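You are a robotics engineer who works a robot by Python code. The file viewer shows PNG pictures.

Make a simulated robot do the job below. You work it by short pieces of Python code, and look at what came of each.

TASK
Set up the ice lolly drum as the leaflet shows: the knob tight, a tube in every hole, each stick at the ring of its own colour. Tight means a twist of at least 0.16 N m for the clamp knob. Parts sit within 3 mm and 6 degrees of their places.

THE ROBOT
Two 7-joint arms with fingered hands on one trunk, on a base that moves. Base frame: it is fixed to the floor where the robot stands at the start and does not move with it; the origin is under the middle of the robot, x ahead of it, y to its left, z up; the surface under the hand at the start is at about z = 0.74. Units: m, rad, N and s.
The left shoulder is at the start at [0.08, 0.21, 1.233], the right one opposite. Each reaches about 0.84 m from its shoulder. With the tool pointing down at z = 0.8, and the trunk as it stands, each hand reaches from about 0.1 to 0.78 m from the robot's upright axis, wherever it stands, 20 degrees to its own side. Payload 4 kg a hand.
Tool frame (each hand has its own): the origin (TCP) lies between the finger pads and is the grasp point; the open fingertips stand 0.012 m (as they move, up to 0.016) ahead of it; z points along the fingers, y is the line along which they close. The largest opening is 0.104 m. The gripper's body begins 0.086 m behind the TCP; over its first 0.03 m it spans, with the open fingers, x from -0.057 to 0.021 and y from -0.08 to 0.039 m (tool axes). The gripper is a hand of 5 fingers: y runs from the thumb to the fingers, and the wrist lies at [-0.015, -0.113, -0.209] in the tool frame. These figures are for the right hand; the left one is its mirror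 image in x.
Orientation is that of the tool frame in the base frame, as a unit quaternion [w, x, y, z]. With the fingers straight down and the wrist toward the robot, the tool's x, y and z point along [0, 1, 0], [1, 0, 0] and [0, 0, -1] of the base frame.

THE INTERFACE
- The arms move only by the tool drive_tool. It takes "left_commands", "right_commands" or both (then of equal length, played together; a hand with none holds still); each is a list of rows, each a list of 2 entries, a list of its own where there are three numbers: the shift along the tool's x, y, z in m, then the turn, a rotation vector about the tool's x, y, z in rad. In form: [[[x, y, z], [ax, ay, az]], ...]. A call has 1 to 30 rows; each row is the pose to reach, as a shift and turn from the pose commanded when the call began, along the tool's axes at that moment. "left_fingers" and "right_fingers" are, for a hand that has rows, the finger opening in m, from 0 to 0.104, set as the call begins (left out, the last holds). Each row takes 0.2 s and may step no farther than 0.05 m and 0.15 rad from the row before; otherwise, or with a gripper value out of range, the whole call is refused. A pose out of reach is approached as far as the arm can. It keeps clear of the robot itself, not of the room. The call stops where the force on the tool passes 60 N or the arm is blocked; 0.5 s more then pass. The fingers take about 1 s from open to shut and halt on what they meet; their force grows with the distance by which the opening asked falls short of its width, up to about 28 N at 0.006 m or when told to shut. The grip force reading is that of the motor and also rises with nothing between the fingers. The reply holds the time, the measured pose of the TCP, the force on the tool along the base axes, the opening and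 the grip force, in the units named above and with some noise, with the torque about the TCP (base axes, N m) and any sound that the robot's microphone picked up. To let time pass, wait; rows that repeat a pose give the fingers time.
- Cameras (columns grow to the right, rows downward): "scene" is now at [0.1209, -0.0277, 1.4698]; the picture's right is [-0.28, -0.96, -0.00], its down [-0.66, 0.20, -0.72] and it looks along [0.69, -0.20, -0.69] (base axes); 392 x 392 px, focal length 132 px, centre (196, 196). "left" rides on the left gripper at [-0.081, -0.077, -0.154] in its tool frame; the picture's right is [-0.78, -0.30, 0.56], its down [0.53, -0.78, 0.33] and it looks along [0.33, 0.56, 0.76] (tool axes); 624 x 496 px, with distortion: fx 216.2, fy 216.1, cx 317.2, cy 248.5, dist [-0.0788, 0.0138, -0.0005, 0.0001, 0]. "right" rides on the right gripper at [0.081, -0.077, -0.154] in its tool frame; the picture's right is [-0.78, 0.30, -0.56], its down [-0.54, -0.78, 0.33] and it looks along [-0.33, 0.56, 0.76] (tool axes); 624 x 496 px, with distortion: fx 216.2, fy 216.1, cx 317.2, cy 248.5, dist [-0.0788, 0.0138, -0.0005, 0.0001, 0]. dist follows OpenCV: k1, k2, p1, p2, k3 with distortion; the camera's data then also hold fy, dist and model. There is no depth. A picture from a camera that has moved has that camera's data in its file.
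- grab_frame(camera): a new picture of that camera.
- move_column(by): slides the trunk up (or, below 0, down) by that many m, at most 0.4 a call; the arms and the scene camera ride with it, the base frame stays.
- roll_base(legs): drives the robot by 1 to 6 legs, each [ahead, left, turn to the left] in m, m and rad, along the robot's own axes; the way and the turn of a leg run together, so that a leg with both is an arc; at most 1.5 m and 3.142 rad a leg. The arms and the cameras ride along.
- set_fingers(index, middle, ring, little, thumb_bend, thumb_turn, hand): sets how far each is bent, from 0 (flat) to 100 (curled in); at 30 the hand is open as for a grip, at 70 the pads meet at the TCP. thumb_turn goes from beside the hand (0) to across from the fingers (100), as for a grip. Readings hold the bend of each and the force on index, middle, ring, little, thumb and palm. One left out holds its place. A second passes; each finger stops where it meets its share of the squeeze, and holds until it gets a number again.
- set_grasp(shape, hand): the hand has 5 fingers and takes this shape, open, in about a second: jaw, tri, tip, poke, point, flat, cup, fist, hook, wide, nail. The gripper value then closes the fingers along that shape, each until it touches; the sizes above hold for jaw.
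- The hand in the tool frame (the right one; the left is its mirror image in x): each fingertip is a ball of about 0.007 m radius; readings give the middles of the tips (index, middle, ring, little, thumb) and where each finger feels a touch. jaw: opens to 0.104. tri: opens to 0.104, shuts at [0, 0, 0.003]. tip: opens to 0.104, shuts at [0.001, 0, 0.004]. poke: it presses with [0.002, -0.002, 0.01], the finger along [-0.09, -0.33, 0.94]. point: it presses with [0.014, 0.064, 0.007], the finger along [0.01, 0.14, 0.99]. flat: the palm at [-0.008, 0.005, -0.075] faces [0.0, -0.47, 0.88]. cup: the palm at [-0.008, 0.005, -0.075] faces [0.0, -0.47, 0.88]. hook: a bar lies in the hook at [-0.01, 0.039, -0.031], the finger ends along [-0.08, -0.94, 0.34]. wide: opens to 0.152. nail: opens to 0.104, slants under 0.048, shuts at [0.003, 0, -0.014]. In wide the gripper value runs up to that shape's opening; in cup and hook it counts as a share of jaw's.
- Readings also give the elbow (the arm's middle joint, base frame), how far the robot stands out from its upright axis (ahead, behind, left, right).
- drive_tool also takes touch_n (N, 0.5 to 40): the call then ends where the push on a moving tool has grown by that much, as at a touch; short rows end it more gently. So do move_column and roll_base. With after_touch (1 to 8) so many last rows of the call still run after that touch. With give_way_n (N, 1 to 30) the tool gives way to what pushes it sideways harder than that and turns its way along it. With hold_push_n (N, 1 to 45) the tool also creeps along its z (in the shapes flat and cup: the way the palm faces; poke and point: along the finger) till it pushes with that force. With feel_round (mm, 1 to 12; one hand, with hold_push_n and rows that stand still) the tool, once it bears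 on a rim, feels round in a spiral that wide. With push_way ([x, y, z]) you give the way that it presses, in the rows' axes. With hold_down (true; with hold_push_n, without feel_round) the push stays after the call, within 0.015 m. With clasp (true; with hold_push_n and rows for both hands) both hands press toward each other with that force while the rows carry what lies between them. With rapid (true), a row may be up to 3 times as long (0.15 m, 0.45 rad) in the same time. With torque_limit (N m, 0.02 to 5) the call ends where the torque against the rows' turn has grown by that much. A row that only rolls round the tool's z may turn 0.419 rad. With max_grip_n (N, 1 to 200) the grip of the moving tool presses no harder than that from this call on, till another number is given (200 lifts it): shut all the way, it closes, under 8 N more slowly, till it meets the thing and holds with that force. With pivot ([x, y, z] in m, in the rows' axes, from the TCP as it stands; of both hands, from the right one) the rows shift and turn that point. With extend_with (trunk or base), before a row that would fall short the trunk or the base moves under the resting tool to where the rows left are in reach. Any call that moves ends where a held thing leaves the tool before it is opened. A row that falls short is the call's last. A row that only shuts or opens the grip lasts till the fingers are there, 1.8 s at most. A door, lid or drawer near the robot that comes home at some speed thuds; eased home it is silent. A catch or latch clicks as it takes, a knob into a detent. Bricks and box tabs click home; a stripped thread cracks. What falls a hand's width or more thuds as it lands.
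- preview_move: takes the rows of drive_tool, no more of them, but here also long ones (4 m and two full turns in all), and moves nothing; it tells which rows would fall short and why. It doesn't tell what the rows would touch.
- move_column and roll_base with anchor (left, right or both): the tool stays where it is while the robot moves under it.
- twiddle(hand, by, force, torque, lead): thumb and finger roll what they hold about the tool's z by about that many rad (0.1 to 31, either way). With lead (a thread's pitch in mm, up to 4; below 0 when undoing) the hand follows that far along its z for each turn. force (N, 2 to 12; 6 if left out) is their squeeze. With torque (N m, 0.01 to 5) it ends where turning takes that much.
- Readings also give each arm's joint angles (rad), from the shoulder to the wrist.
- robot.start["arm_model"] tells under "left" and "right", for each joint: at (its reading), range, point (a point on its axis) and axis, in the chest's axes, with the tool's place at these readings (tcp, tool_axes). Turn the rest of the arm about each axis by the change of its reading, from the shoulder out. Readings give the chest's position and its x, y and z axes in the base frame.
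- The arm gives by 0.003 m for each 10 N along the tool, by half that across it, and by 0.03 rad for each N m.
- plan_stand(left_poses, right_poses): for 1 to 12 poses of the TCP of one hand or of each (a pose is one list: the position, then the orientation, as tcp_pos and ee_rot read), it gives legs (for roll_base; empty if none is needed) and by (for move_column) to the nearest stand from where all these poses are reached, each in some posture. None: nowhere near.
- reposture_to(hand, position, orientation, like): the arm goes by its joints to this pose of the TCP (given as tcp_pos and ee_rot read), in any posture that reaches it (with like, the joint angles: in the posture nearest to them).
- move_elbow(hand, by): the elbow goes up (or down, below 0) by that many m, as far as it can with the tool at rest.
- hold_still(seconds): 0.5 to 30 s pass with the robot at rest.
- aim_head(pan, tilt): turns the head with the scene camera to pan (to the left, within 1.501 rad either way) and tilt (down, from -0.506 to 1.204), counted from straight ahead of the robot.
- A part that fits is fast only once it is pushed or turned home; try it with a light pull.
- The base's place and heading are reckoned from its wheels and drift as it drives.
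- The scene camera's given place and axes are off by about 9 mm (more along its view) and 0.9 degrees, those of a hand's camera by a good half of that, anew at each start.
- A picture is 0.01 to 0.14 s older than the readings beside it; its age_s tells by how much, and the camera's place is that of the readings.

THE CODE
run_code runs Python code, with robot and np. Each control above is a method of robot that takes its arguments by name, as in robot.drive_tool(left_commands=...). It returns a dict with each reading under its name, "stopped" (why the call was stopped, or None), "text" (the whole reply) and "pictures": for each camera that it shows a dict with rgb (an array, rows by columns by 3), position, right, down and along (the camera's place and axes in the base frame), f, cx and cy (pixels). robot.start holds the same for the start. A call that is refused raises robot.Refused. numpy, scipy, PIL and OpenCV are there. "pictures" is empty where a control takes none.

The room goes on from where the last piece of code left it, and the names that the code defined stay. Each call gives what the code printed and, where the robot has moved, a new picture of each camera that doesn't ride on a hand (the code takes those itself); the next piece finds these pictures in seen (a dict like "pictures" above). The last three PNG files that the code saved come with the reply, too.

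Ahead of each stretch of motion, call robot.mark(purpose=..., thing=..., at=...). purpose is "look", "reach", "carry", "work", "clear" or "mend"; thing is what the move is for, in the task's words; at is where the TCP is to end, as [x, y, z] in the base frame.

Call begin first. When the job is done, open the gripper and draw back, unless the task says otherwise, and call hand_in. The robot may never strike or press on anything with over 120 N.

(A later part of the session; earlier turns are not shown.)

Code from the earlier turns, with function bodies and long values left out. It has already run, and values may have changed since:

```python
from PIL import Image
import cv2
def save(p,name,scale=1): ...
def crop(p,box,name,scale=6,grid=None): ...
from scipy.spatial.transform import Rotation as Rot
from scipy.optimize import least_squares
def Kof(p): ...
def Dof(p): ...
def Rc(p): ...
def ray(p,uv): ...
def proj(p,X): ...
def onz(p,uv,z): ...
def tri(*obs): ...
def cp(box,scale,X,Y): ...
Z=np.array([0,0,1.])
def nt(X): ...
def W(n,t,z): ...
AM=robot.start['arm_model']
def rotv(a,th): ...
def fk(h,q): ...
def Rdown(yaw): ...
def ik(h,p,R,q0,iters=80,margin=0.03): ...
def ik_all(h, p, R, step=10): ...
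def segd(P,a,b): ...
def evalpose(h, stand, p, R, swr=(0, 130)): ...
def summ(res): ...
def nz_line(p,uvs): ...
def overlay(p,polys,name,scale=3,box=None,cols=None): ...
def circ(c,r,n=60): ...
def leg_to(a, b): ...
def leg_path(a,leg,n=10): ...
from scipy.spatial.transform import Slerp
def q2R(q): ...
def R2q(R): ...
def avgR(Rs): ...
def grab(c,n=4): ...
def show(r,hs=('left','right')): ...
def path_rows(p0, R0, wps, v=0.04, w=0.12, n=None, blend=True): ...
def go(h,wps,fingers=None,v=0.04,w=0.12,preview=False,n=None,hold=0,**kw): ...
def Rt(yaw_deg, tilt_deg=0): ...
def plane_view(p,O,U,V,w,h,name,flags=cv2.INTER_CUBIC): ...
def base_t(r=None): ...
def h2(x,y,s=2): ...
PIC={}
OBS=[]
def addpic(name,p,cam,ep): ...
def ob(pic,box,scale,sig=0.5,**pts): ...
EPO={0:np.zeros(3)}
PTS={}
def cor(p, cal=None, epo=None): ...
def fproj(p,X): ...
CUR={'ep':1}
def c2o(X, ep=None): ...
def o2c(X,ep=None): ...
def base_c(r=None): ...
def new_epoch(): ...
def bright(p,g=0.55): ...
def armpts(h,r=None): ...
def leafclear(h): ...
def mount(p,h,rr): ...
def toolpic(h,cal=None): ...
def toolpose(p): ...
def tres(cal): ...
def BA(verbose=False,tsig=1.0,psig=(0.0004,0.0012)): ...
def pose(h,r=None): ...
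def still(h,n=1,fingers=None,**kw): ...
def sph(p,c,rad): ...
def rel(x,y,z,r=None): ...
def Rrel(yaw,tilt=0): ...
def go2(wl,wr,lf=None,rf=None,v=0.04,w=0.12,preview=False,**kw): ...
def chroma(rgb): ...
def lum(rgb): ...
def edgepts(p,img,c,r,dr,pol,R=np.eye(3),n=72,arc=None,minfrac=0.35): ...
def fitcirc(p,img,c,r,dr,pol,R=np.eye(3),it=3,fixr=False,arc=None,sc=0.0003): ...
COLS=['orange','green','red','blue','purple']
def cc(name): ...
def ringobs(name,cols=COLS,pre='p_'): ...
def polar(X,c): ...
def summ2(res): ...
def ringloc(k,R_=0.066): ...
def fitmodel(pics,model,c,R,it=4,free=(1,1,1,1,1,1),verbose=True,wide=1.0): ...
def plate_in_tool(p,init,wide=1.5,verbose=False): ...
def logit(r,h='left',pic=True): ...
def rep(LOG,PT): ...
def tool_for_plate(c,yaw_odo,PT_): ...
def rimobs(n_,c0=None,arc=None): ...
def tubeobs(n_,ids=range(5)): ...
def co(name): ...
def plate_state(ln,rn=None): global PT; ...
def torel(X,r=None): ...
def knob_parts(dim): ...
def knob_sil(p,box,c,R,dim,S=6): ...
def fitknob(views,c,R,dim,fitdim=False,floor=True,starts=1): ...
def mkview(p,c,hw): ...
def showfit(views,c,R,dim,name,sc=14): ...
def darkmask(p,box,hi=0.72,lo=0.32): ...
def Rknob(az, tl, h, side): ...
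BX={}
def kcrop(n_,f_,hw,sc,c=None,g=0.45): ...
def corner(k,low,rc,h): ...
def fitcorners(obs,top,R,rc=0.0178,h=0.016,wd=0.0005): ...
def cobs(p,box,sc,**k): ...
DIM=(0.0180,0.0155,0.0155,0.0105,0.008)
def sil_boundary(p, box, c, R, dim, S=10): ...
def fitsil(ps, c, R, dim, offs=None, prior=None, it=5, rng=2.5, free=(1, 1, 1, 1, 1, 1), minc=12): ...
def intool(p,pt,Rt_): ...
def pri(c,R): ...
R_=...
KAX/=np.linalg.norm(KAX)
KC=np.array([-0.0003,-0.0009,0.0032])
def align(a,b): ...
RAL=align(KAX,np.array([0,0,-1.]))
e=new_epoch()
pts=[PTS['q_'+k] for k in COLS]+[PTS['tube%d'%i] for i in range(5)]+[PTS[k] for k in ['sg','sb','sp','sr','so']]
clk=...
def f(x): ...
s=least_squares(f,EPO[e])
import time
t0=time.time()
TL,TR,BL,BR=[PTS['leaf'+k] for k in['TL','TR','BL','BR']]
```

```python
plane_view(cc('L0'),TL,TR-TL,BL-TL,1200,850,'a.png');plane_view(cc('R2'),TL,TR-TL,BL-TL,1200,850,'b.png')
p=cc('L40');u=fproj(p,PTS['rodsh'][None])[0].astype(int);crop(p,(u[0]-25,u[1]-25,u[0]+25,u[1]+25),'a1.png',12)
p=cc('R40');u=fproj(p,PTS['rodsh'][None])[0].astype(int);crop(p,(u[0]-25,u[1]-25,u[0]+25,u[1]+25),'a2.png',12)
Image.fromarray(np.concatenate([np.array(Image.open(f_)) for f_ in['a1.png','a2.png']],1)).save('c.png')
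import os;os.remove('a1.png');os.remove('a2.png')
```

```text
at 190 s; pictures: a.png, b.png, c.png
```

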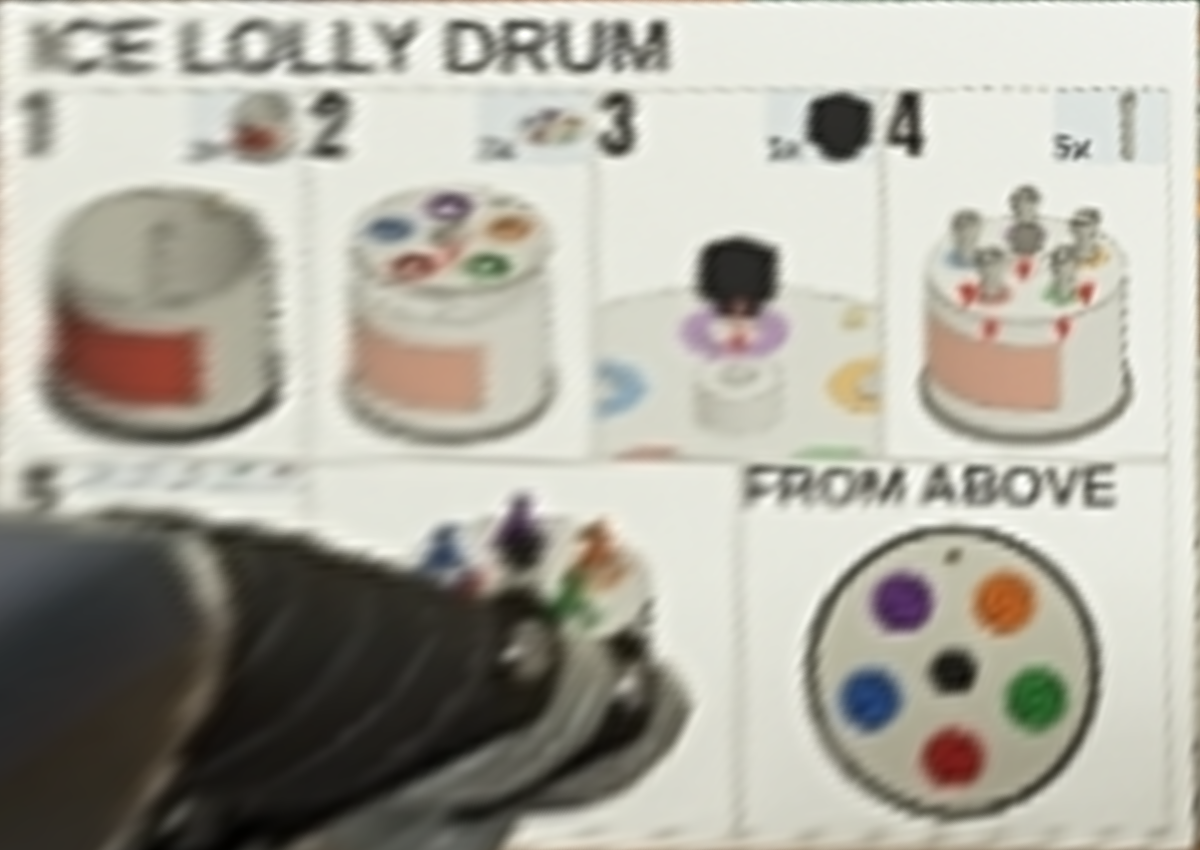

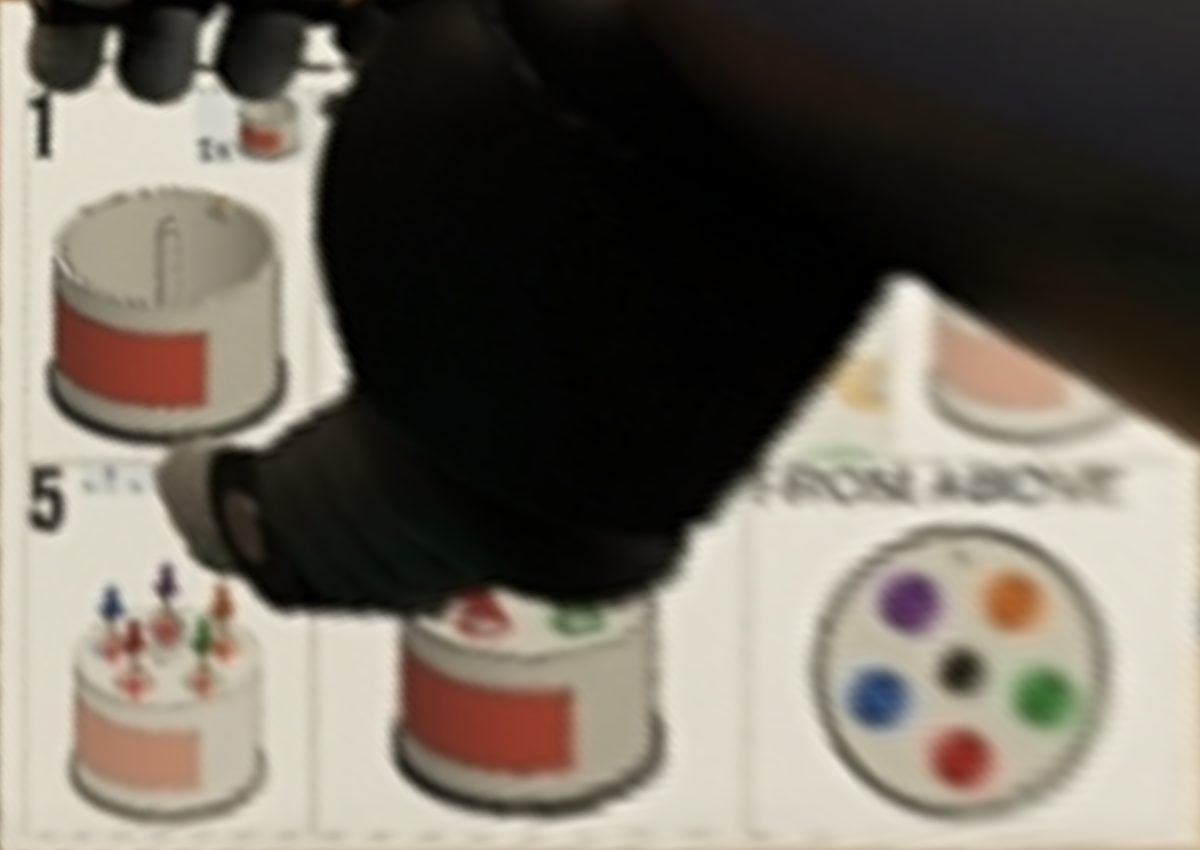

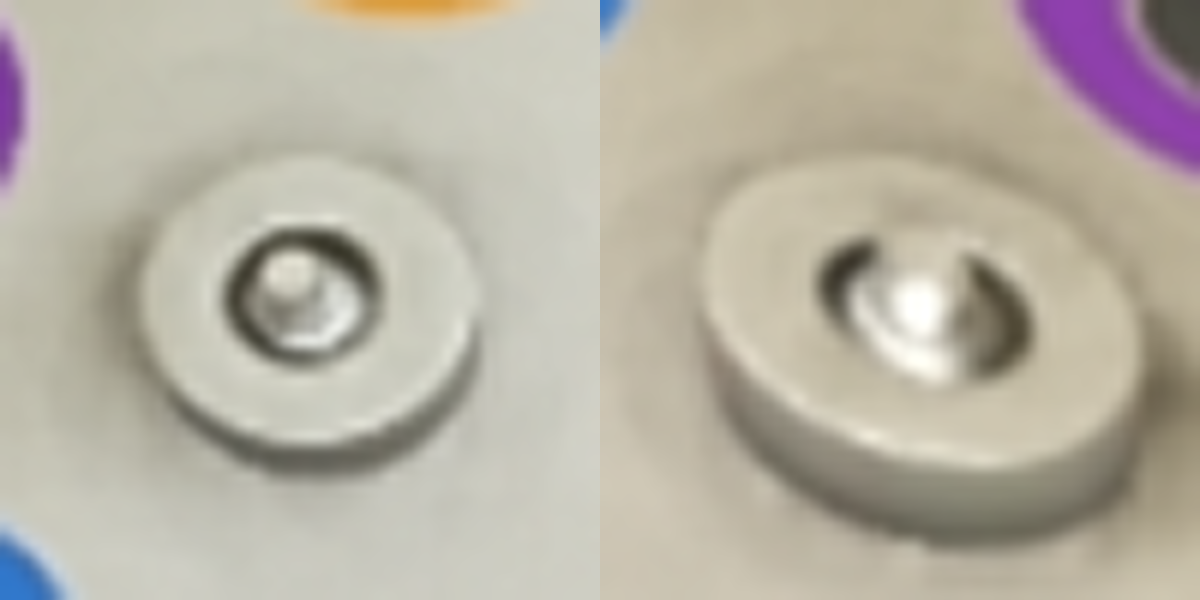

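```python
pL,pR=cc('L40'),cc('R40')
uL=fproj(pL,PTS['rodsh'][None])[0].astype(int)-25;uR=fproj(pR,PTS['rodsh'][None])[0].astype(int)-25
X,er=tri((pL,np.array(cp(uL,12,291,268))),(pR,np.array(cp(uR,12,325,252))));print('stud top',nt(X),er)
cen=np.mean([PTS['q_'+k] for k in COLS],0);print('ring centre',nt(cen),'rod',nt(PTS['rodsh']),nt(PTS['rodbot']),nt(PTS['rimc']))
hs=[]
for p in(pL,pR):
    f=fitcirc(p,lum(p['rgb']),np.r_[cen[:2],0.9075],0.0085,0.002,1,sc=0.0005);hs.append((p,fproj(p,f['c'][None])[0]));print(nt(f['c']),f['r'],f['n'])
print('hub bore',nt(tri(*hs)[0]))
for k in['bolt1','bolt2','leafBL','leafBR','leafTR']:print(k,nt(PTS[k]))
st=np.r_[base_c(),1.358]
def Rtab(yaw): return Rdown(np.radians(yaw))
for yaw in[-30,0,30,60,90,120,150]:
    res=evalpose('right',st,[0.5005,0.2335,0.935],Rtab(yaw)@RAL)
    print(yaw,[(a[0],a[2]) for a in res])
print(AM['right']['range'])
```

```text
stud top [0.5015 0.2335 0.9196] [array([0.1, 0.2]), array([ 0.2, -0.1])]
ring centre [0.5015 0.2333 0.8923] rod [0.5    0.2336 0.9082] [0.5    0.2336 0.7647] [0.5008 0.2334 0.8889]
[0.5019 0.2331 0.9075] 0.008605364085030086 72
[0.5019 0.2345 0.9075] 0.008654746758171777 46
hub bore [0.5013 0.2333 0.9096]
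bolt1 [0.6182 0.059  0.7404]
bolt2 [0.4492 0.0604 0.7388]
leafBL [0.3935 0.8468 0.7438]
leafBR [0.3794 0.4273 0.7469]
leafTR [0.5301 0.4231 1.0037]
-30 [(np.int64(0), np.float64(0.35)), (np.int64(10), np.float64(0.31)), (np.int64(20), np.float64(0.29)), (np.int64(30), np.float64(0.27)), (np.int64(40), np.float64(0.26)), (np.int64(50), np.float64(0.27)), (np.int64(60), np.float64(0.29)), (np.int64(70), np.float64(0.32)), (np.int64(80), np.float64(0.35)), (np.int64(90), np.float64(0.4)), (np.int64(100), np.float64(0.46)), (np.int64(110), np.float64(0.51)), (np.int64(120), np.float64(0.36)), (np.int64(130), np.float64(0.21))]
0 [(np.int64(0), np.float64(0.59)), (np.int64(10), np.float64(0.54)), (np.int64(20), np.float64(0.5)), (np.int64(30), np.float64(0.48)), (np.int64(40), np.float64(0.46)), (np.int64(50), np.float64(0.46)), (np.int64(60), np.float64(0.48)), (np.int64(70), np.float64(0.5)), (np.int64(80), np.float64(0.54)), (np.int64(90), np.float64(0.59)), (np.int64(100), np.float64(0.59)), (np.int64(110), np.float64(0.45)), (np.int64(120), np.float64(0.32)), (np.int64(130), np.float64(0.18))]
30 [(np.int64(0), np.float64(0.85)), (np.int64(10), np.float64(0.82)), (np.int64(20), np.float64(0.79)), (np.int64(30), np.float64(0.78)), (np.int64(40), np.float64(0.77)), (np.int64(50), np.float64(0.78)), (np.int64(60), np.float64(0.8)), (np.int64(70), np.float64(0.82)), (np.int64(80), np.float64(0.77)), (np.int64(90), np.float64(0.65)), (np.int64(100), np.float64(0.53)), (np.int64(110), np.float64(0.41)), (np.int64(120), np.float64(0.28)), (np.int64(130), np.float64(0.15))]
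60 [(np.int64(0), np.float64(0.94)), (np.int64(10), np.float64(0.95)), (np.int64(20), np.float64(0.98)), (np.int64(30), np.float64(1.01)), (np.int64(40), np.float64(1.04)), (np.int64(50), np.float64(1.09)), (np.int64(60), np.float64(1.0)), (np.int64(70), np.float64(0.87)), (np.int64(80), np.float64(0.75)), (np.int64(90), np.float64(0.63)), (np.int64(100), np.float64(0.52)), (np.int64(110), np.float64(0.4)), (np.int64(120), np.float64(0.27)), (np.int64(130), np.float64(0.15))]
90 [(np.int64(0), np.float64(0.77)), (np.int64(10), np.float64(0.82)), (np.int64(20), np.float64(0.89)), (np.int64(30), np.float64(0.96)), (np.int64(40), np.float64(1.04)), (np.int64(50), np.float64(1.12)), (np.int64(60), np.float64(1.08)), (np.int64(70), np.float64(0.94)), (np.int64(80), np.float64(0.81)), (np.int64(90), np.float64(0.68)), (np.int64(100), np.float64(0.55)), (np.int64(110), np.float64(0.43)), (np.int64(120), np.float64(0.3)), (np.int64(130), np.float64(0.16))]
120 [(np.int64(0), np.float64(0.51)), (np.int64(10), np.float64(0.57)), (np.int64(20), np.float64(0.63)), (np.int64(30), np.float64(0.7)), (np.int64(40), np.float64(0.78)), (np.int64(50), np.float64(0.86)), (np.int64(60), np.float64(0.95)), (np.int64(70), np.float64(0.97)), (np.int64(80), np.float64(0.92)), (np.int64(90), np.float64(0.77)), (np.int64(100), np.float64(0.61)), (np.int64(110), np.float64(0.39)), (np.int64(120), np.float64(0.15))]
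150 [(np.int64(0), np.float64(0.32)), (np.int64(10), np.float64(0.35)), (np.int64(20), np.float64(0.39)), (np.int64(30), np.float64(0.44)), (np.int64(40), np.float64(0.48)), (np.int64(50), np.float64(0.53)), (np.int64(60), np.float64(0.55)), (np.int64(70), np.float64(0.55)), (np.int64(80), np.float64(0.55)), (np.int64(90), np.float64(0.55)), (np.int64(100), np.float64(0.51)), (np.int64(110), np.float64(0.33)), (np.int64(120), np.float64(0.15))]
[[-1.8675, 1.8675], [-1.15192, 2.16421], [-2.56563, 2.56563], [0.03491, 2.56563], [-2.86234, 2.86234], [-2.00713, 2.00713], [-3.00197, 3.00197]]
at 190 s; pictures: none, as the robot has not moved
```

```python
def Po(n,t=None,z=None): return c2o(W(*n) if t is None else W(n,t,z))
def Ro(yaw,tilt=0): return rotv(Z,-EPO[CUR['ep']][2])@Rt(yaw,tilt)
def To(X): return nt(o2c(X))
STUD=np.array([0.5012,0.2334,0.9196])
KM=KC-KAX*0.01575
Rk90=Ro(90)@RAL;Ph=Po(STUD+[0,0,0.016])-Rk90@KM
wl=[(Po(0.42,0.50,1.05),Ro(-45))];wr=[(Ph+[0,0,0.035],Ro(84)@RAL),(Ph,Rk90)]
go2(wl,wr,preview=True)
print(To(pose('left')[0]),To(pose('right')[0]),To(Ph))
```

```text
12 every row is in reach
left fingertips at the last pose, as now bent (base frame): [[0.581, 0.097, 1.046], [0.598, 0.098, 1.046], [0.612, 0.143, 1.106], [0.623, 0.145, 1.112], [0.585, 0.173, 1.047]]
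right fingertips at the last pose, as now bent (base frame): [[0.487, -0.1, 0.952], [0.467, -0.119, 1.014], [0.477, -0.129, 1.024], [0.484, -0.137, 1.031], [0.455, -0.135, 0.951]]
[0.4607 0.3514 1.0783] [ 0.519  -0.0275  1.1011] [0.5003 0.2342 0.9545]
at 190 s; pictures: scene
```

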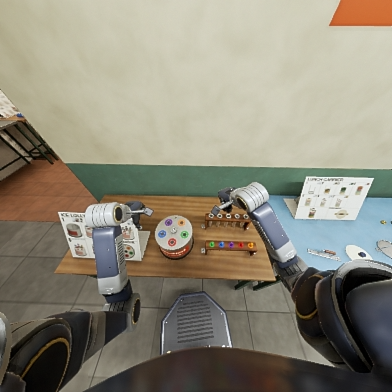

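```python
robot.mark(purpose='carry',thing='clamp knob',at=[float(v) for v in Ph])
r=go2(wl,wr,v=0.035,w=0.11)
def snap(tag,cams='RL',n=4):
    for c_ in cams:
        cam={'R':'right','L':'left','S':'scene'}[c_];assert c_+tag not in PIC or True
        addpic(c_+tag,grab(cam,n),cam,CUR['ep'])
def look(name,X,hw,file,sc,g=0.75):
    p=cc(name);u=fproj(p,np.array(X)[None])[0].round().astype(int);b=(max(u[0]-hw,0),max(u[1]-hw,0),u[0]+hw,u[1]+hw);BX[name]=b;crop(bright(p,g),b,file,sc,10);print(name,b,sc);return b
snap('41')
look('R41',W(*STUD)+[0,0,0.015],60,'a.png',8);look('L41',W(*STUD)+[0,0,0.015],35,'b.png',13)
```

```text
t 194.0 stopped None base [0.0354, 0.0954, -0.603] chest z 1.358
  left tcp [0.5873 0.133  1.0498] nt [0.3866 0.4617 1.0498] yaw_t -48.9 z-axis [-0.004 -0.002 -1.   ] F [-0.3, 0.1, -0.2] M [0.02, 0.03, 0.01] w 0.0599 g 0.0
     q [0.653, 0.518, 0.031, 1.599, 0.714, -2.011, -1.234] elbow nt [0.139 0.393 1.085] ff [0.0, 0.1, 0.0, 0.1, 0.0, 0.0]
  right tcp [ 0.4712 -0.1162  0.9545] nt [0.4452 0.1931 0.9545] yaw_t 85.8 z-axis [ 0.146 -0.104 -0.984] F [0.5, 0.3, 0.1] M [0.0, -0.03, -0.03] w 0.0336 g 6.1
     q [0.264, 0.731, -1.218, 1.34, 0.925, -0.979, -0.682] elbow nt [ 0.243 -0.174  1.13 ] ff [5.1, 0.1, 0.0, 0.1, 4.9, 0.1]
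  * right_touch : [[0.0012, 0.0179, 0.0039], None, None, None, [-0.0001, -0.0183, 0.0028]]
  * left joints allow a turn about the tool's z of : [2.443, -4.887]
  * right joints allow a turn about the tool's z of : [3.491, -1.92]
R41 (np.int64(243), np.int64(234), np.int64(363), np.int64(354)) 8
L41 (np.int64(333), np.int64(112), np.int64(403), np.int64(182)) 13
at 194 s; pictures: scene, a.png, b.png
```

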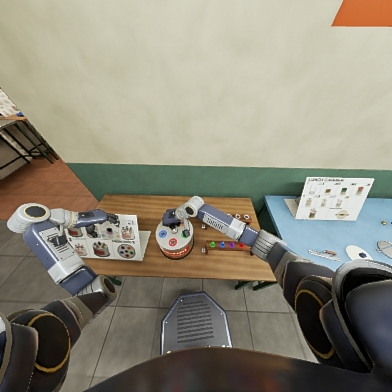

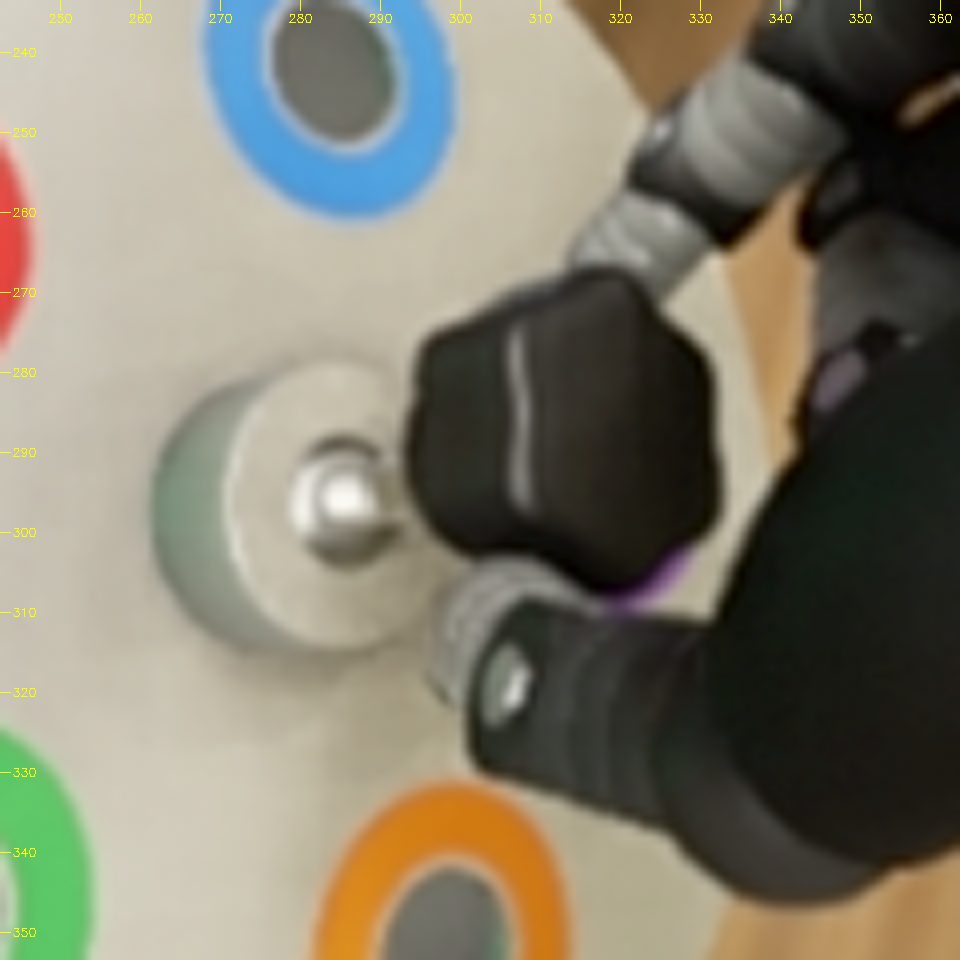

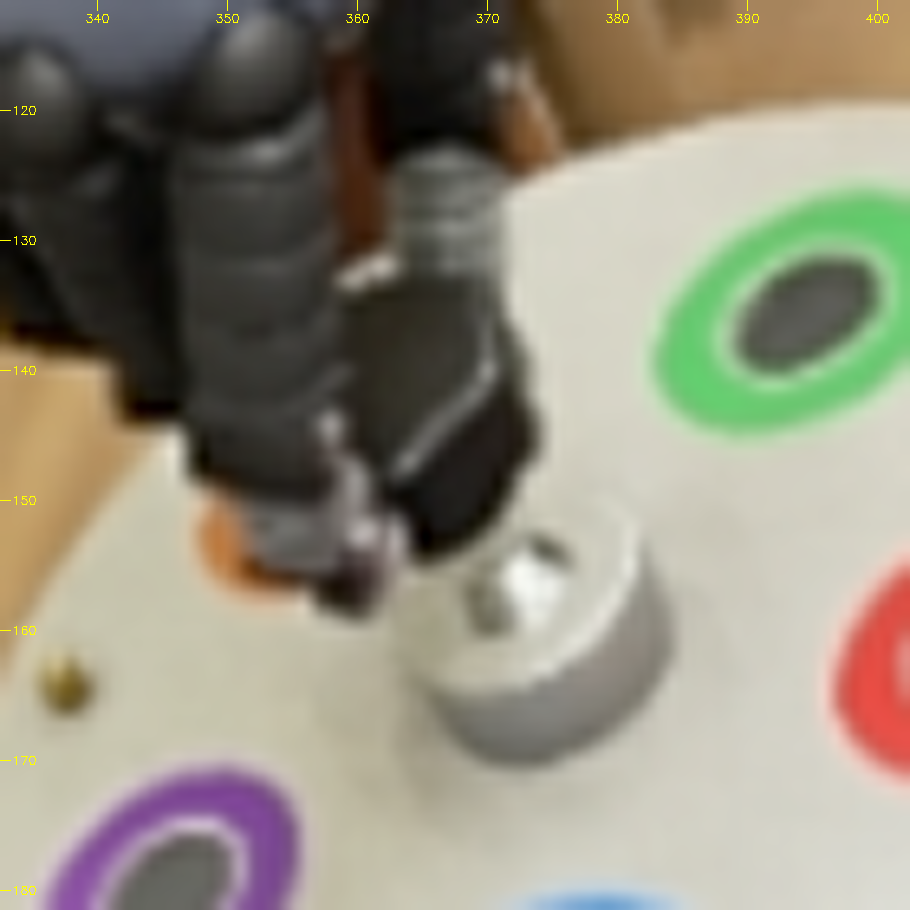

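```python
def ringfit(name,cols=COLS,verbose=True,rr=0.0225):
    p=cc(name);im=chroma(p['rgb']);out={}
    for k in cols:
        f=fitcirc(p,im,PTS['q_'+k],rr,0.004,-1,sc=0.0004)
        if f and f['n']>=30 and abs(f['r']-rr)<0.0008: out[k]=f['c']
        if verbose and f: print(name,k,((nt(f['c'])-nt(PTS['q_'+k]))*1e3).round(1)[:2],round(f['r']*1e3,2),f['n'])
    return out
oR=ringfit('R41');oL=ringfit('L41')
p1,R1=toolpose(PIC['R41'])
tR=intool(co('R41'),p1,R1);tL=intool(co('L41'),p1,R1)
Rk=align(R_[:,2],KAX)@R_
c_,R_=fitsil([tR],KC,Rk,DIM,offs=[0.3],prior=lambda c,R:np.r_[pri(c,R),(R[1,2])/0.02])
print(c_.round(4),R_[:,2].round(3),'tip of neck',(c_-R_[:,2]*0.01575).round(4))
showfit([mkview(tR,c_,30),mkview(tL,c_,22)],c_,R_,DIM,'a.png')
print('mouth',To(p1+R1@KM),To(p1+R1@(c_-R_[:,2]*0.01575)),'axis',R1@R_[:,2])
```

```text
R41 orange [-2.5 -0.5] 22.44 72
R41 green [-2.  -0.2] 22.6 72
R41 red [-1.7 -0.4] 22.42 72
R41 blue [-1.8 -1. ] 22.59 72
R41 purple [-5.2 -2.4] 24.37 32
L41 orange [-8.3 -6.5] 33.2 15
L41 green [0.2 0.4] 22.56 72
L41 red [0.3 0.4] 22.2 72
L41 blue [0.3 0.5] 22.62 72
L41 purple [0.4 0.8] 22.0 72
n [55] med px 0.165 shift [[-0.0, -1.8]] grow [0.27]
[-0.0003 -0.0009  0.0029] [-0.211  0.093 -0.973] tip of neck [ 0.003  -0.0024  0.0182]
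mouth [0.4994 0.2352 0.9341] [0.4988 0.2341 0.9345] axis [0.0753 0.0307 0.9967]
at 194 s; pictures: a.png
```

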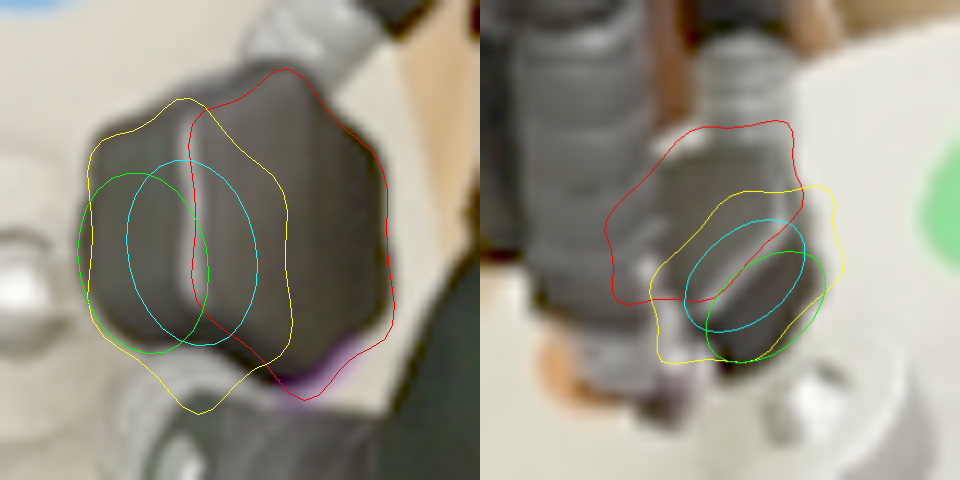

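```python
def refine(name,cols=COLS,extra=(),sig=(0.004,0.002),verbose=True):
    # correct a picture's pose (common frame) against the rings
    p=cc(name);o=ringfit(name,cols,False);ob_=[(PTS['q_'+k],fproj(p,v[None])[0]) for k,v in o.items()]+list(extra)
    X=np.array([a for a,b in ob_]);U=np.array([b for a,b in ob_]);piv=toolpose(PIC[name])[0];piv=o2c(piv,PIC[name]['ep'])
    def mk(x):
        Rr=Rot.from_rotvec(x[:3]).as_matrix();q=dict(p);q['position']=piv+Rr@(p['position']-piv)+x[3:]
        for k in['right','down','along']:q[k]=Rr@p[k]
        return q
    s=least_squares(lambda x:np.r_[((fproj(mk(x),X)-U)/0.15).ravel(),x[:3]/sig[0],x[3:]/sig[1]],np.zeros(6),x_scale=0.001,loss='soft_l1')
    if verbose: print(name,list(o),'rot',np.degrees(s.x[:3]).round(2),'shift nt mm',(nt(s.x[3:])*1e3).round(1),'res',(s.fun[:-6]*0.15).round(1))
    return mk(s.x),s.x
qR,xR=refine('R41');qL,xL=refine('L41')
def lines(p,polys,name,box,sc,cols=None,g=0.7):
    im=cv2.resize(bright(p,g)['rgb'][box[1]:box[3],box[0]:box[2]],None,fx=sc,fy=sc,interpolation=cv2.INTER_CUBIC).copy()
    C=cols or [(255,0,0),(255,255,0),(0,255,255),(0,255,0),(255,0,255),(0,0,255)]*10
    for X,col in zip(polys,C): cv2.polylines(im,[((fproj(p,np.array(X))-box[:2]+0.5)*sc).astype(np.int32)],False,col,1)
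    if name: Image.fromarray(im).save(name)
    return im
def cir(c,r,ax=None,n=49):
    a=np.linspace(0,2*np.pi,n);P_=np.c_[r*np.cos(a),r*np.sin(a),0*a]
    if ax is not None and abs(ax[2])<0.999999: P_=P_@align(np.array([0,0,1.]),np.array(ax)).T
    return np.array(c)+P_
S=lambda z:W(STUD[0],STUD[1],z)
zm=0.9345+xR[5]
polys=[cir(S(zm+0.0235),0.018),cir(S(zm+0.008),0.018),cir(S(zm),0.0105),cir(S(0.9105),0.0177),cir(S(0.8923),0.0177),[S(0.9),S(0.96)]]
lines(qR,polys,'a.png',(258,256,342,326),12);lines(qL,polys,'b.png',(345,122,392,175),18)
```

```text
R41 ['orange', 'green', 'red', 'blue'] rot [-0.02 -0.06  0.1 ] shift nt mm [1.3 0.1 1.2] res [ 0.  0. -0. -0. -0.  0.  0. -0.]
L41 ['green', 'red', 'blue', 'purple'] rot [-0.02 -0.01 -0.04] shift nt mm [ 0.1 -0.8 -0.5] res [-0.   0.   0.   0.  -0.   0.   0.1 -0.1]
at 194 s; pictures: a.png, b.png
```

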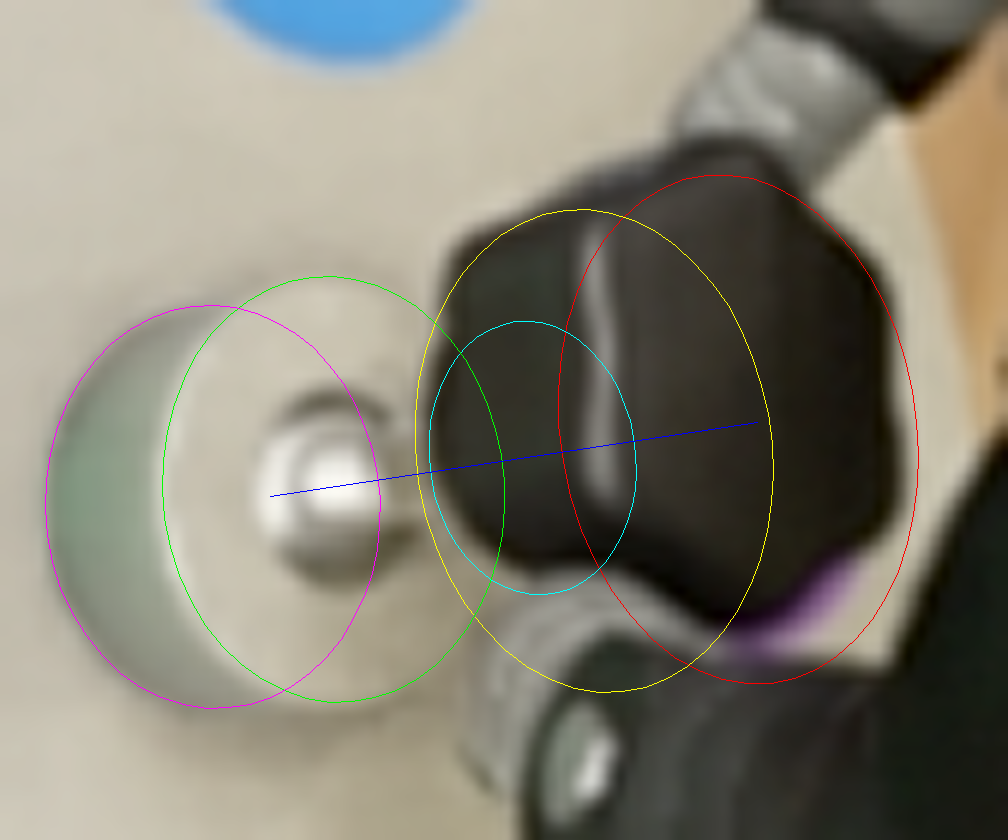

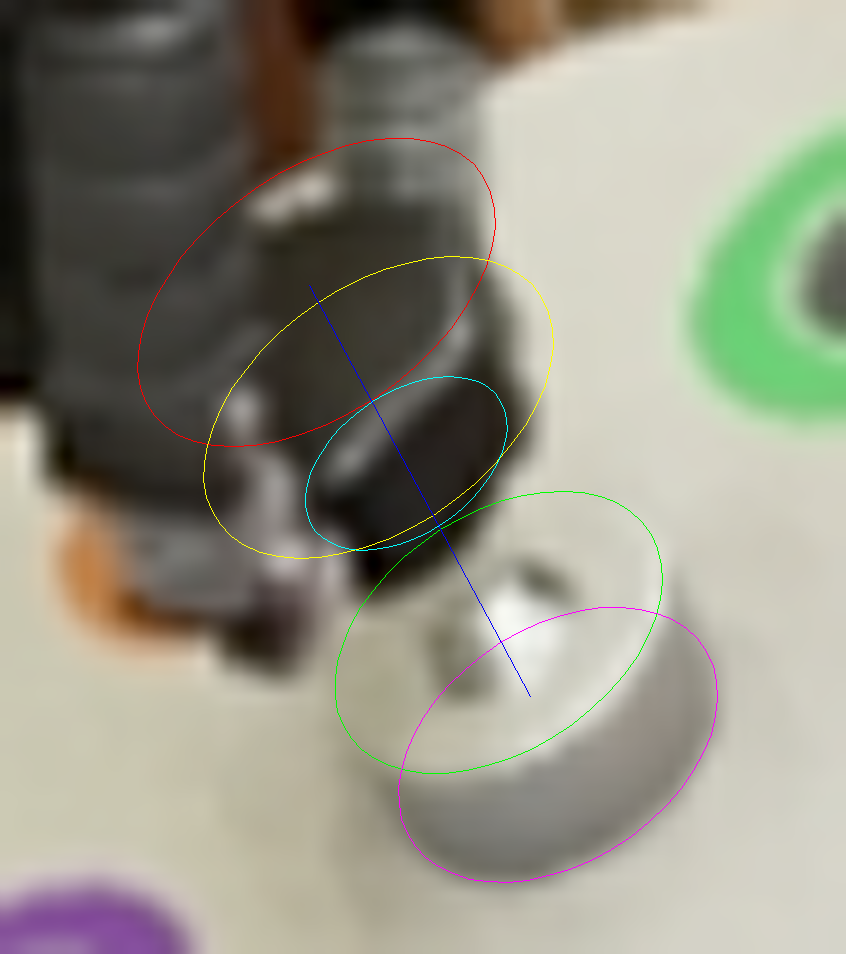

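```python
Rzc=rotv(Z,EPO[CUR['ep']][2]);cw=o2c(p1+R1@c_)+xR[3:]+W(0.001,0.002,-0.001)-W(0,0,0);Rw=Rzc@R1@R_
for sd in[0.02,0.2]:
    c2,R2=fitsil([qR,qL],cw,Rw,DIM,offs=[0.1,0.1],prior=lambda c,R:(R[:,2]-Rzc@R1@KAX)/sd,it=6)
    print(nt(c2),nt(R2[:,2]).round(3),'mouth',nt(c2-R2[:,2]*0.01575),'in tool',(Rzc@R1).T@(c2-o2c(p1)-xR[3:]),(Rzc@R1).T@R2[:,2])
showfit([mkview(qR,c2,30),mkview(qL,c2,22)],c2,R2,DIM,'a.png')
print(nt(Rzc@R1@KAX))
```

```text
n [55, 42] med px 0.19 shift [[0.0, 0.0], [0.0, 0.0]] grow [0.44 0.06]
[0.5011 0.2375 0.9499] [0.019 0.028 0.999] mouth [0.5008 0.237  0.9341] in tool [-0.0004  0.0012  0.0045] [-0.1952  0.0481 -0.9796]
n [55, 44] med px 0.17 shift [[0.0, 0.0], [0.0, 0.0]] grow [0.53 0.13]
[0.5013 0.2376 0.9497] [0.023 0.054 0.998] mouth [0.5009 0.2368 0.9339] in tool [-0.0005  0.0014  0.0047] [-0.1985  0.0739 -0.9773]
[ 0.0038 -0.0004  1.    ]
at 194 s; pictures: a.png
```

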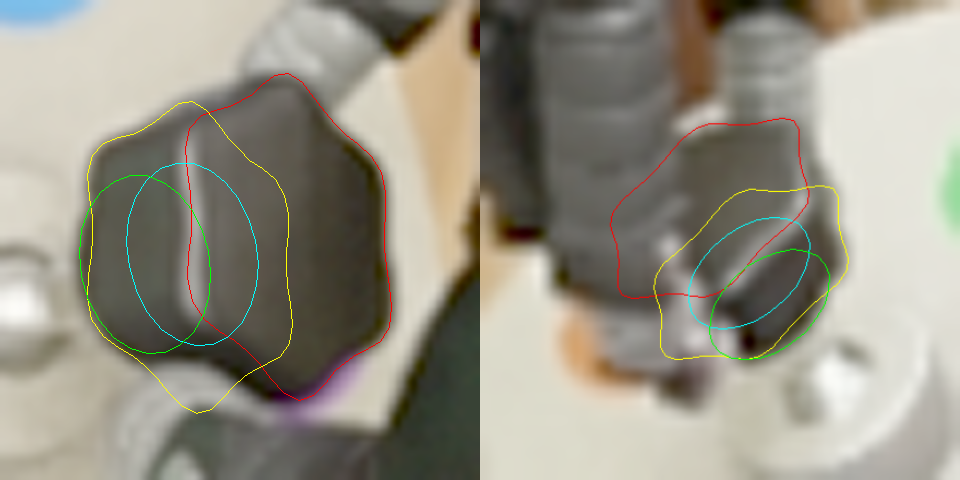

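```python
def dW(n,t,z): return Po(n,t,z)-Po(0,0,0)
p0,R0=pose('right')
axo=dW(0.02,0.035,1.0);axo/=np.linalg.norm(axo)
dR=align(axo,Z);m0=p0+R0@KM;Rn=dR@R0
m1=m0+dW(0.0004,-0.0035,-0.007);pa=m1-Rn@KM;pb=pa+[0,0,-0.015]
def rows_to(p0,R0,lst): return [[(R0.T@(p-p0)).tolist(),Rot.from_matrix(R0.T@R).as_rotvec().tolist()] for p,R in lst]
lst=[((p0+pa)/2,Slerp([0,1],Rot.from_matrix([R0,Rn]))(0.5).as_matrix()),(pa,Rn)]+[(pa+(pb-pa)*s,Rn) for s in np.linspace(0,1,9)[1:]]
robot.mark(purpose='carry',thing='clamp knob',at=[float(v) for v in pb])
r=show(robot.drive_tool(right_commands=rows_to(p0,R0,lst),touch_n=2.0,max_grip_n=7),('right',))
snap('42');qR,xR=refine('R42');qL,xL=refine('L42')
p1,R1=toolpose(PIC['R42']);print('moved',nt(Rzc@(p1-p0))*1e3)
cw=c2+Rzc@(p1+R1@KC-p0-R0@KC);Rw=Rzc@R1@R0.T@Rzc.T@R2
c3,R3=fitsil([qR,qL],cw,Rw,DIM,offs=[0.1,0.1],prior=lambda c,R:(R[:,2]-Rw[:,2])/0.05,it=6)
print(nt(c3),nt(R3[:,2]).round(3),'mouth',nt(c3-R3[:,2]*0.01575))
showfit([mkview(qR,c3,36),mkview(qL,c3,22)],c3,R3,DIM,'a.png')
```

```text
t 196.0 stopped stopped in row 7 (right hand): the force on the tool changed by as much as was asked; the commanded pose now lies on the row's line, as far along as the tool got base [0.0354, 0.0954, -0.603] chest z 1.3579
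  right tcp [ 0.4702 -0.1204  0.94  ] nt [0.447  0.1892 0.94  ] yaw_t 85.8 z-axis [ 0.183 -0.095 -0.978] F [-0.9, -0.1, -0.1] M [0.03, -0.03, 0.01] w 0.0321 g 6.8
     q [0.309, 0.679, -1.232, 1.342, 0.915, -0.923, -0.745] elbow nt [ 0.229 -0.176  1.12 ] ff [6.4, 0.0, 0.0, 0.1, 6.3, 0.1]
  * right_touch : [[-0.0004, 0.0181, 0.0036], None, None, None, [-0.0002, -0.018, 0.0042]]
  * right joints allow a turn about the tool's z of : [3.665, -2.443]
  * stopped in row 7 (right hand) : the force on the tool changed by as much as was asked; the commanded pose now lies on the row's line, as far along as the tool got
R42 ['orange', 'green', 'red', 'blue', 'purple'] rot [0.06 0.03 0.13] shift nt mm [ 1.2 -0.7 -0.5] res [ 0.  -0.  -0.   0.  -0.   0.   0.1 -0.  -0.1 -0. ]
L42 ['green', 'red', 'blue', 'purple'] rot [-0.05 -0.   -0.03] shift nt mm [ 0.1 -0.7 -0.7] res [-0.1 -0.   0.   0.  -0.   0.   0.1 -0.1]
moved [  0.9591  -4.5128 -11.7374]
n [54, 41] med px 0.175 shift [[0.0, 0.0], [0.0, 0.0]] grow [0.52 0.15]
[0.5025 0.2322 0.936 ] [0.005 0.014 1.   ] mouth [0.5024 0.232  0.9203]
at 196 s; pictures: scene, a.png
```

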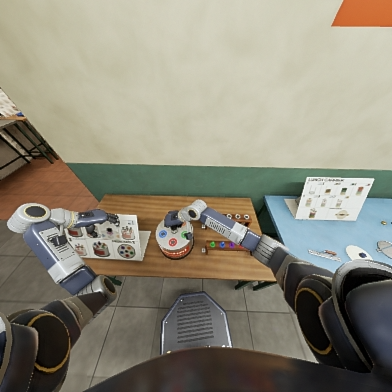

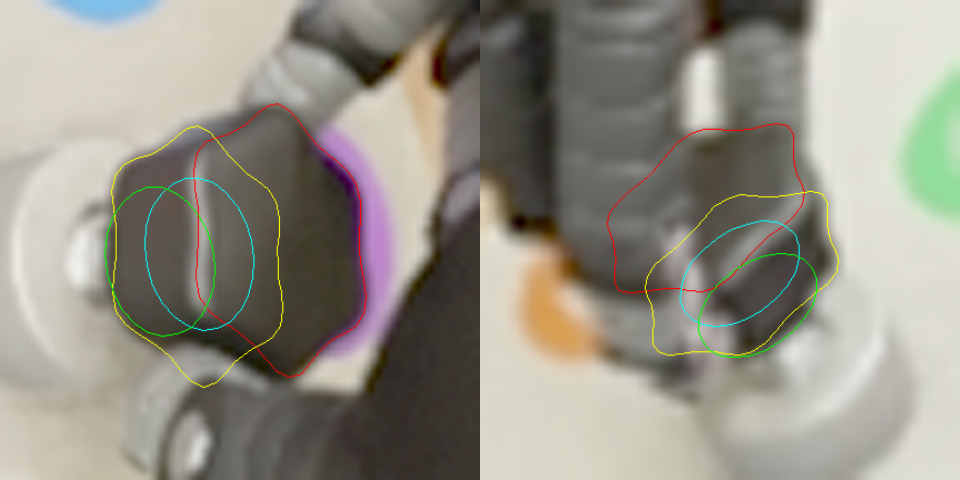

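```python
p0,R0=pose('right')
pa=p0+dW(-0.001,0.0012,0)
robot.mark(purpose='work',thing='clamp knob onto the stud',at=[float(v) for v in pa+[0,0,-0.003]])
r=show(robot.drive_tool(right_commands=rows_to(p0,R0,[(pa,R0)]*6),hold_push_n=3.0,push_way=[float(v) for v in R0.T@[0,0,-1.]]),('right',))
snap('43');qR,xR=refine('R43');qL,xL=refine('L43')
def kfit(tag,cprev,Rprev,pprev,Rtprev,spin=0,sd=0.05):
    qR,xR=refine('R'+tag,verbose=False);qL,xL=refine('L'+tag,verbose=False);p1,R1=toolpose(PIC['R'+tag])
    cw=cprev+Rzc@(p1+R1@KC-pprev-Rtprev@KC);Rw=rotv(Z,spin)@Rzc@R1@Rtprev.T@Rzc.T@Rprev
    c,R=fitsil([qR,qL],cw,Rw,DIM,offs=[0.1,0.1],prior=lambda c,R:(R[:,2]-Rw[:,2])/sd,it=6)
    print('knob',nt(c),nt(R[:,2]).round(3),'mouth',nt(c-R[:,2]*0.01575),'spin %.1f'%np.degrees(np.arctan2(R[1,0],R[0,0])),'tcp',To(p1),'fix',(nt(xR[3:])*1e3).round(1))
    showfit([mkview(qR,c,40),mkview(qL,c,22)],c,R,DIM,'a.png');return c,R,p1,R1
K=kfit('43',c3,R3,p1,R1)
```

```text
t 197.3 stopped None base [0.0354, 0.0954, -0.603] chest z 1.3575
  right tcp [ 0.4686 -0.1185  0.9397] nt [0.4446 0.1897 0.9397] yaw_t 85.8 z-axis [ 0.184 -0.098 -0.978] F [0.3, 0.3, 1.9] M [0.05, -0.02, -0.03] w 0.0329 g 6.8
     q [0.311, 0.672, -1.234, 1.342, 0.911, -0.92, -0.747] elbow nt [ 0.23  -0.175  1.116] ff [6.8, 0.1, 0.0, 0.0, 5.7, 0.0]
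  * left_mean force : [-0.24, 0.07, -0.04]
  * right_mean force : [0.32, 0.4, 1.58]
  * right_touch : [[-0.0001, 0.0186, 0.0045], None, None, None, [0.0003, -0.0183, 0.0029]]
  * right joints allow a turn about the tool's z of : [3.665, -2.269]
R43 ['orange', 'green', 'red', 'blue', 'purple'] rot [0.07 0.04 0.09] shift nt mm [ 0.7 -0.4 -0.7] res [-0.  -0.   0.   0.  -0.   0.   0.1 -0.  -0.   0. ]
L43 ['green', 'red', 'blue', 'purple'] rot [-0.04 -0.02 -0.03] shift nt mm [-0.  -0.8 -0.7] res [-0.1 -0.   0.   0.  -0.   0.   0.1 -0.1]
n [56, 39] med px 0.195 shift [[0.0, 0.0], [0.1, 0.0]] grow [0.53 0.04]
knob [0.5002 0.233  0.9343] [-0.016 -0.002  1.   ] mouth [0.5005 0.233  0.9185] spin 75.3 tcp [0.4983 0.2316 0.9394] fix [ 0.7 -0.4 -0.7]
at 197 s; pictures: scene, a.png
```

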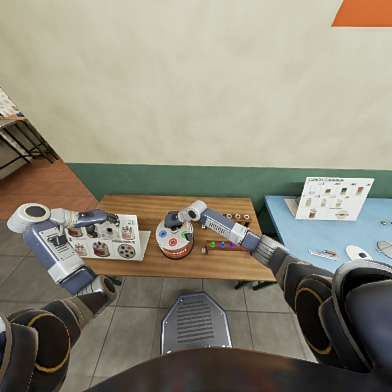

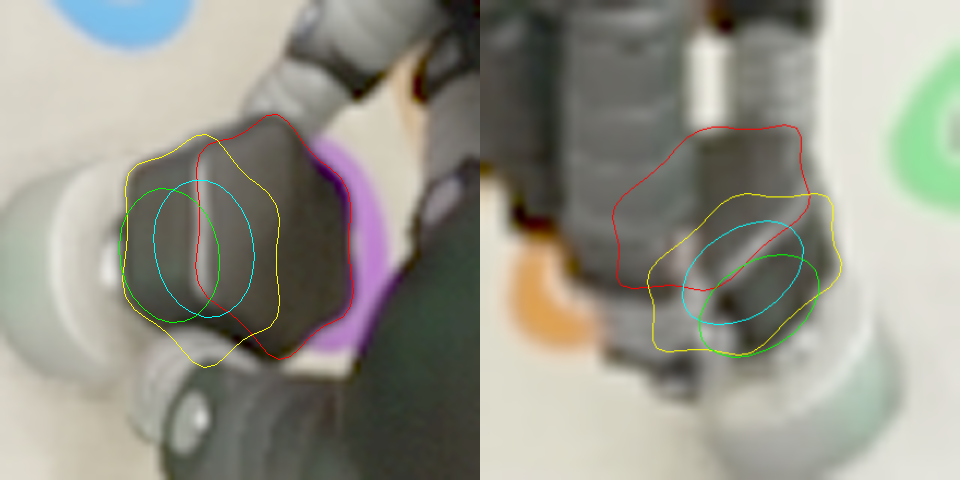

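```python
p0,R0=pose('right');ax0=p0+R0@KC
lst=[]
for s in np.linspace(0,1,16)[1:]:
    Rr=rotv(Z,-np.radians(120)*s);lst.append((ax0+dW(0.0007,0.0003,0)*min(1,3*s)+Rr@(p0-ax0),Rr@R0))
print(robot.preview_move(right_commands=rows_to(p0,R0,lst))['text'][:200])
robot.mark(purpose='work',thing='clamp knob',at=[float(v) for v in lst[-1][0]])
r=show(robot.drive_tool(right_commands=rows_to(p0,R0,lst+[lst[-1]]*2),hold_push_n=3.0,torque_limit=0.15,push_way=[float(v) for v in R0.T@[0,0,-1.]]),('right',))
snap('44');K=kfit('44',*K)
```

```text
every row is in reach
right fingertips at the last pose, as now bent (base frame): [[0.477, -0.142, 0.936], [0.472, -0.114, 0.998], [0.458, -0.117, 1.008], [0.447, -0.119, 1.015], [0.462, -0.098, 0.93
t 200.9 stopped None base [0.0353, 0.0954, -0.603] chest z 1.3577
  right tcp [ 0.4697 -0.1208  0.9366] nt [0.4468 0.1885 0.9366] yaw_t -34.2 z-axis [-0.175 -0.113 -0.978] F [2.5, 2.9, 1.7] M [0.01, -0.01, 0.03] w 0.0338 g 6.9
     q [-0.611, 0.826, -0.663, 0.785, -0.206, -1.766, 1.602] elbow nt [0.233 0.007 1.144] ff [5.9, 0.0, 0.0, 0.0, 7.1, 0.1]
  * left_mean force : [-0.44, -0.02, 0.09]
  * right_mean force : [0.32, 2.82, 3.39]
  * right_touch : [[0.0011, 0.0168, 0.0038], None, None, None, [0.001, -0.0196, 0.0033]]
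  * right joints allow a turn about the tool's z of : [0.524, -2.793]
n [45, 57] med px 0.235 shift [[0.0, -0.0], [0.0, 0.0]] grow [0.97 0.74]
knob [0.5015 0.2321 0.93  ] [ 0.061 -0.045  0.997] mouth [0.5006 0.2328 0.9143] spin -43.5 tcp [0.501  0.2325 0.9365] fix [ 0.8  1.6 -0.6]
at 201 s; pictures: scene, a.png
```

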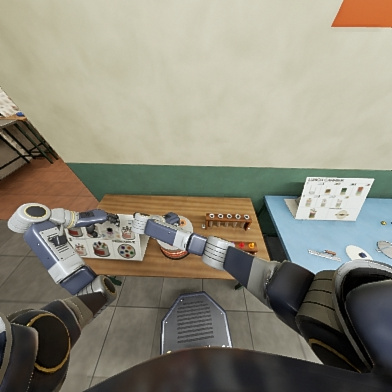

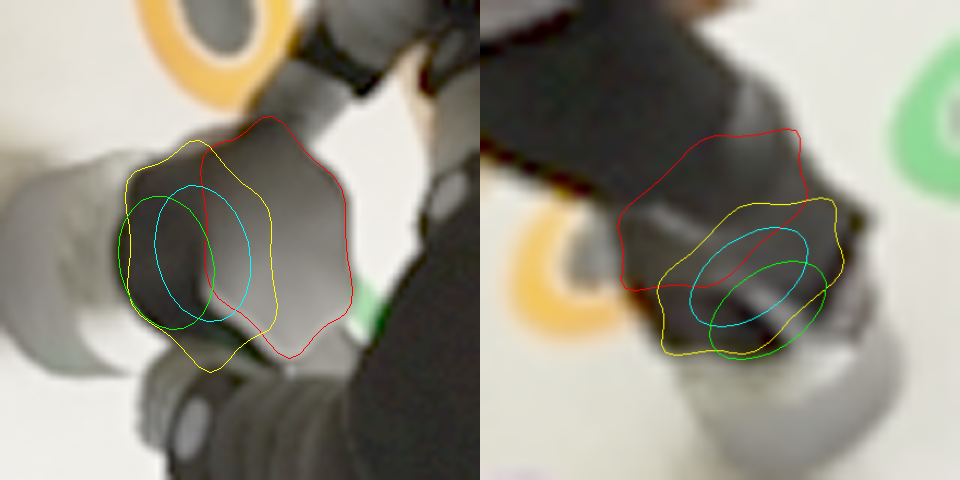

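```python
p0,R0=pose('right')
robot.mark(purpose='work',thing='clamp knob (light pull)',at=[float(v) for v in p0+[0,0,0.002]])
r=show(robot.drive_tool(right_commands=rows_to(p0,R0,[(p0+[0,0.0005,0.001],R0)]+[(p0+[0,0.0005,0.0022],R0)]*4)),('right',))
snap('45');print(To(pose('right')[0]))
look('R45',W(*STUD)+[0,0,0.005],45,'a.png',10);look('L45',W(*STUD)+[0,0,0.005],30,'b.png',14)
```

```text
t 202.0 stopped None base [0.0354, 0.0954, -0.603] chest z 1.3577
  right tcp [ 0.4697 -0.121   0.9369] nt [0.447  0.1884 0.9369] yaw_t -34.0 z-axis [-0.177 -0.111 -0.978] F [0.4, 3.4, -0.1] M [0.01, -0.01, 0.06] w 0.0337 g 6.7
     q [-0.607, 0.824, -0.665, 0.791, -0.206, -1.768, 1.595] elbow nt [0.233 0.007 1.144] ff [5.0, 0.1, 0.0, 0.0, 7.4, 0.1]
  * left_mean force : [-0.03, 0.11, -0.05]
  * right_mean force : [1.01, 2.57, 0.01]
  * right_touch : [[0.0004, 0.0168, 0.0046], None, None, None, [0.0012, -0.0195, 0.0031]]
  * right joints allow a turn about the tool's z of : [0.524, -2.793]
[0.5012 0.2322 0.9368]
R45 (np.int64(260), np.int64(245), np.int64(350), np.int64(335)) 10
L45 (np.int64(340), np.int64(121), np.int64(400), np.int64(181)) 14
at 202 s; pictures: scene, a.png, b.png
```

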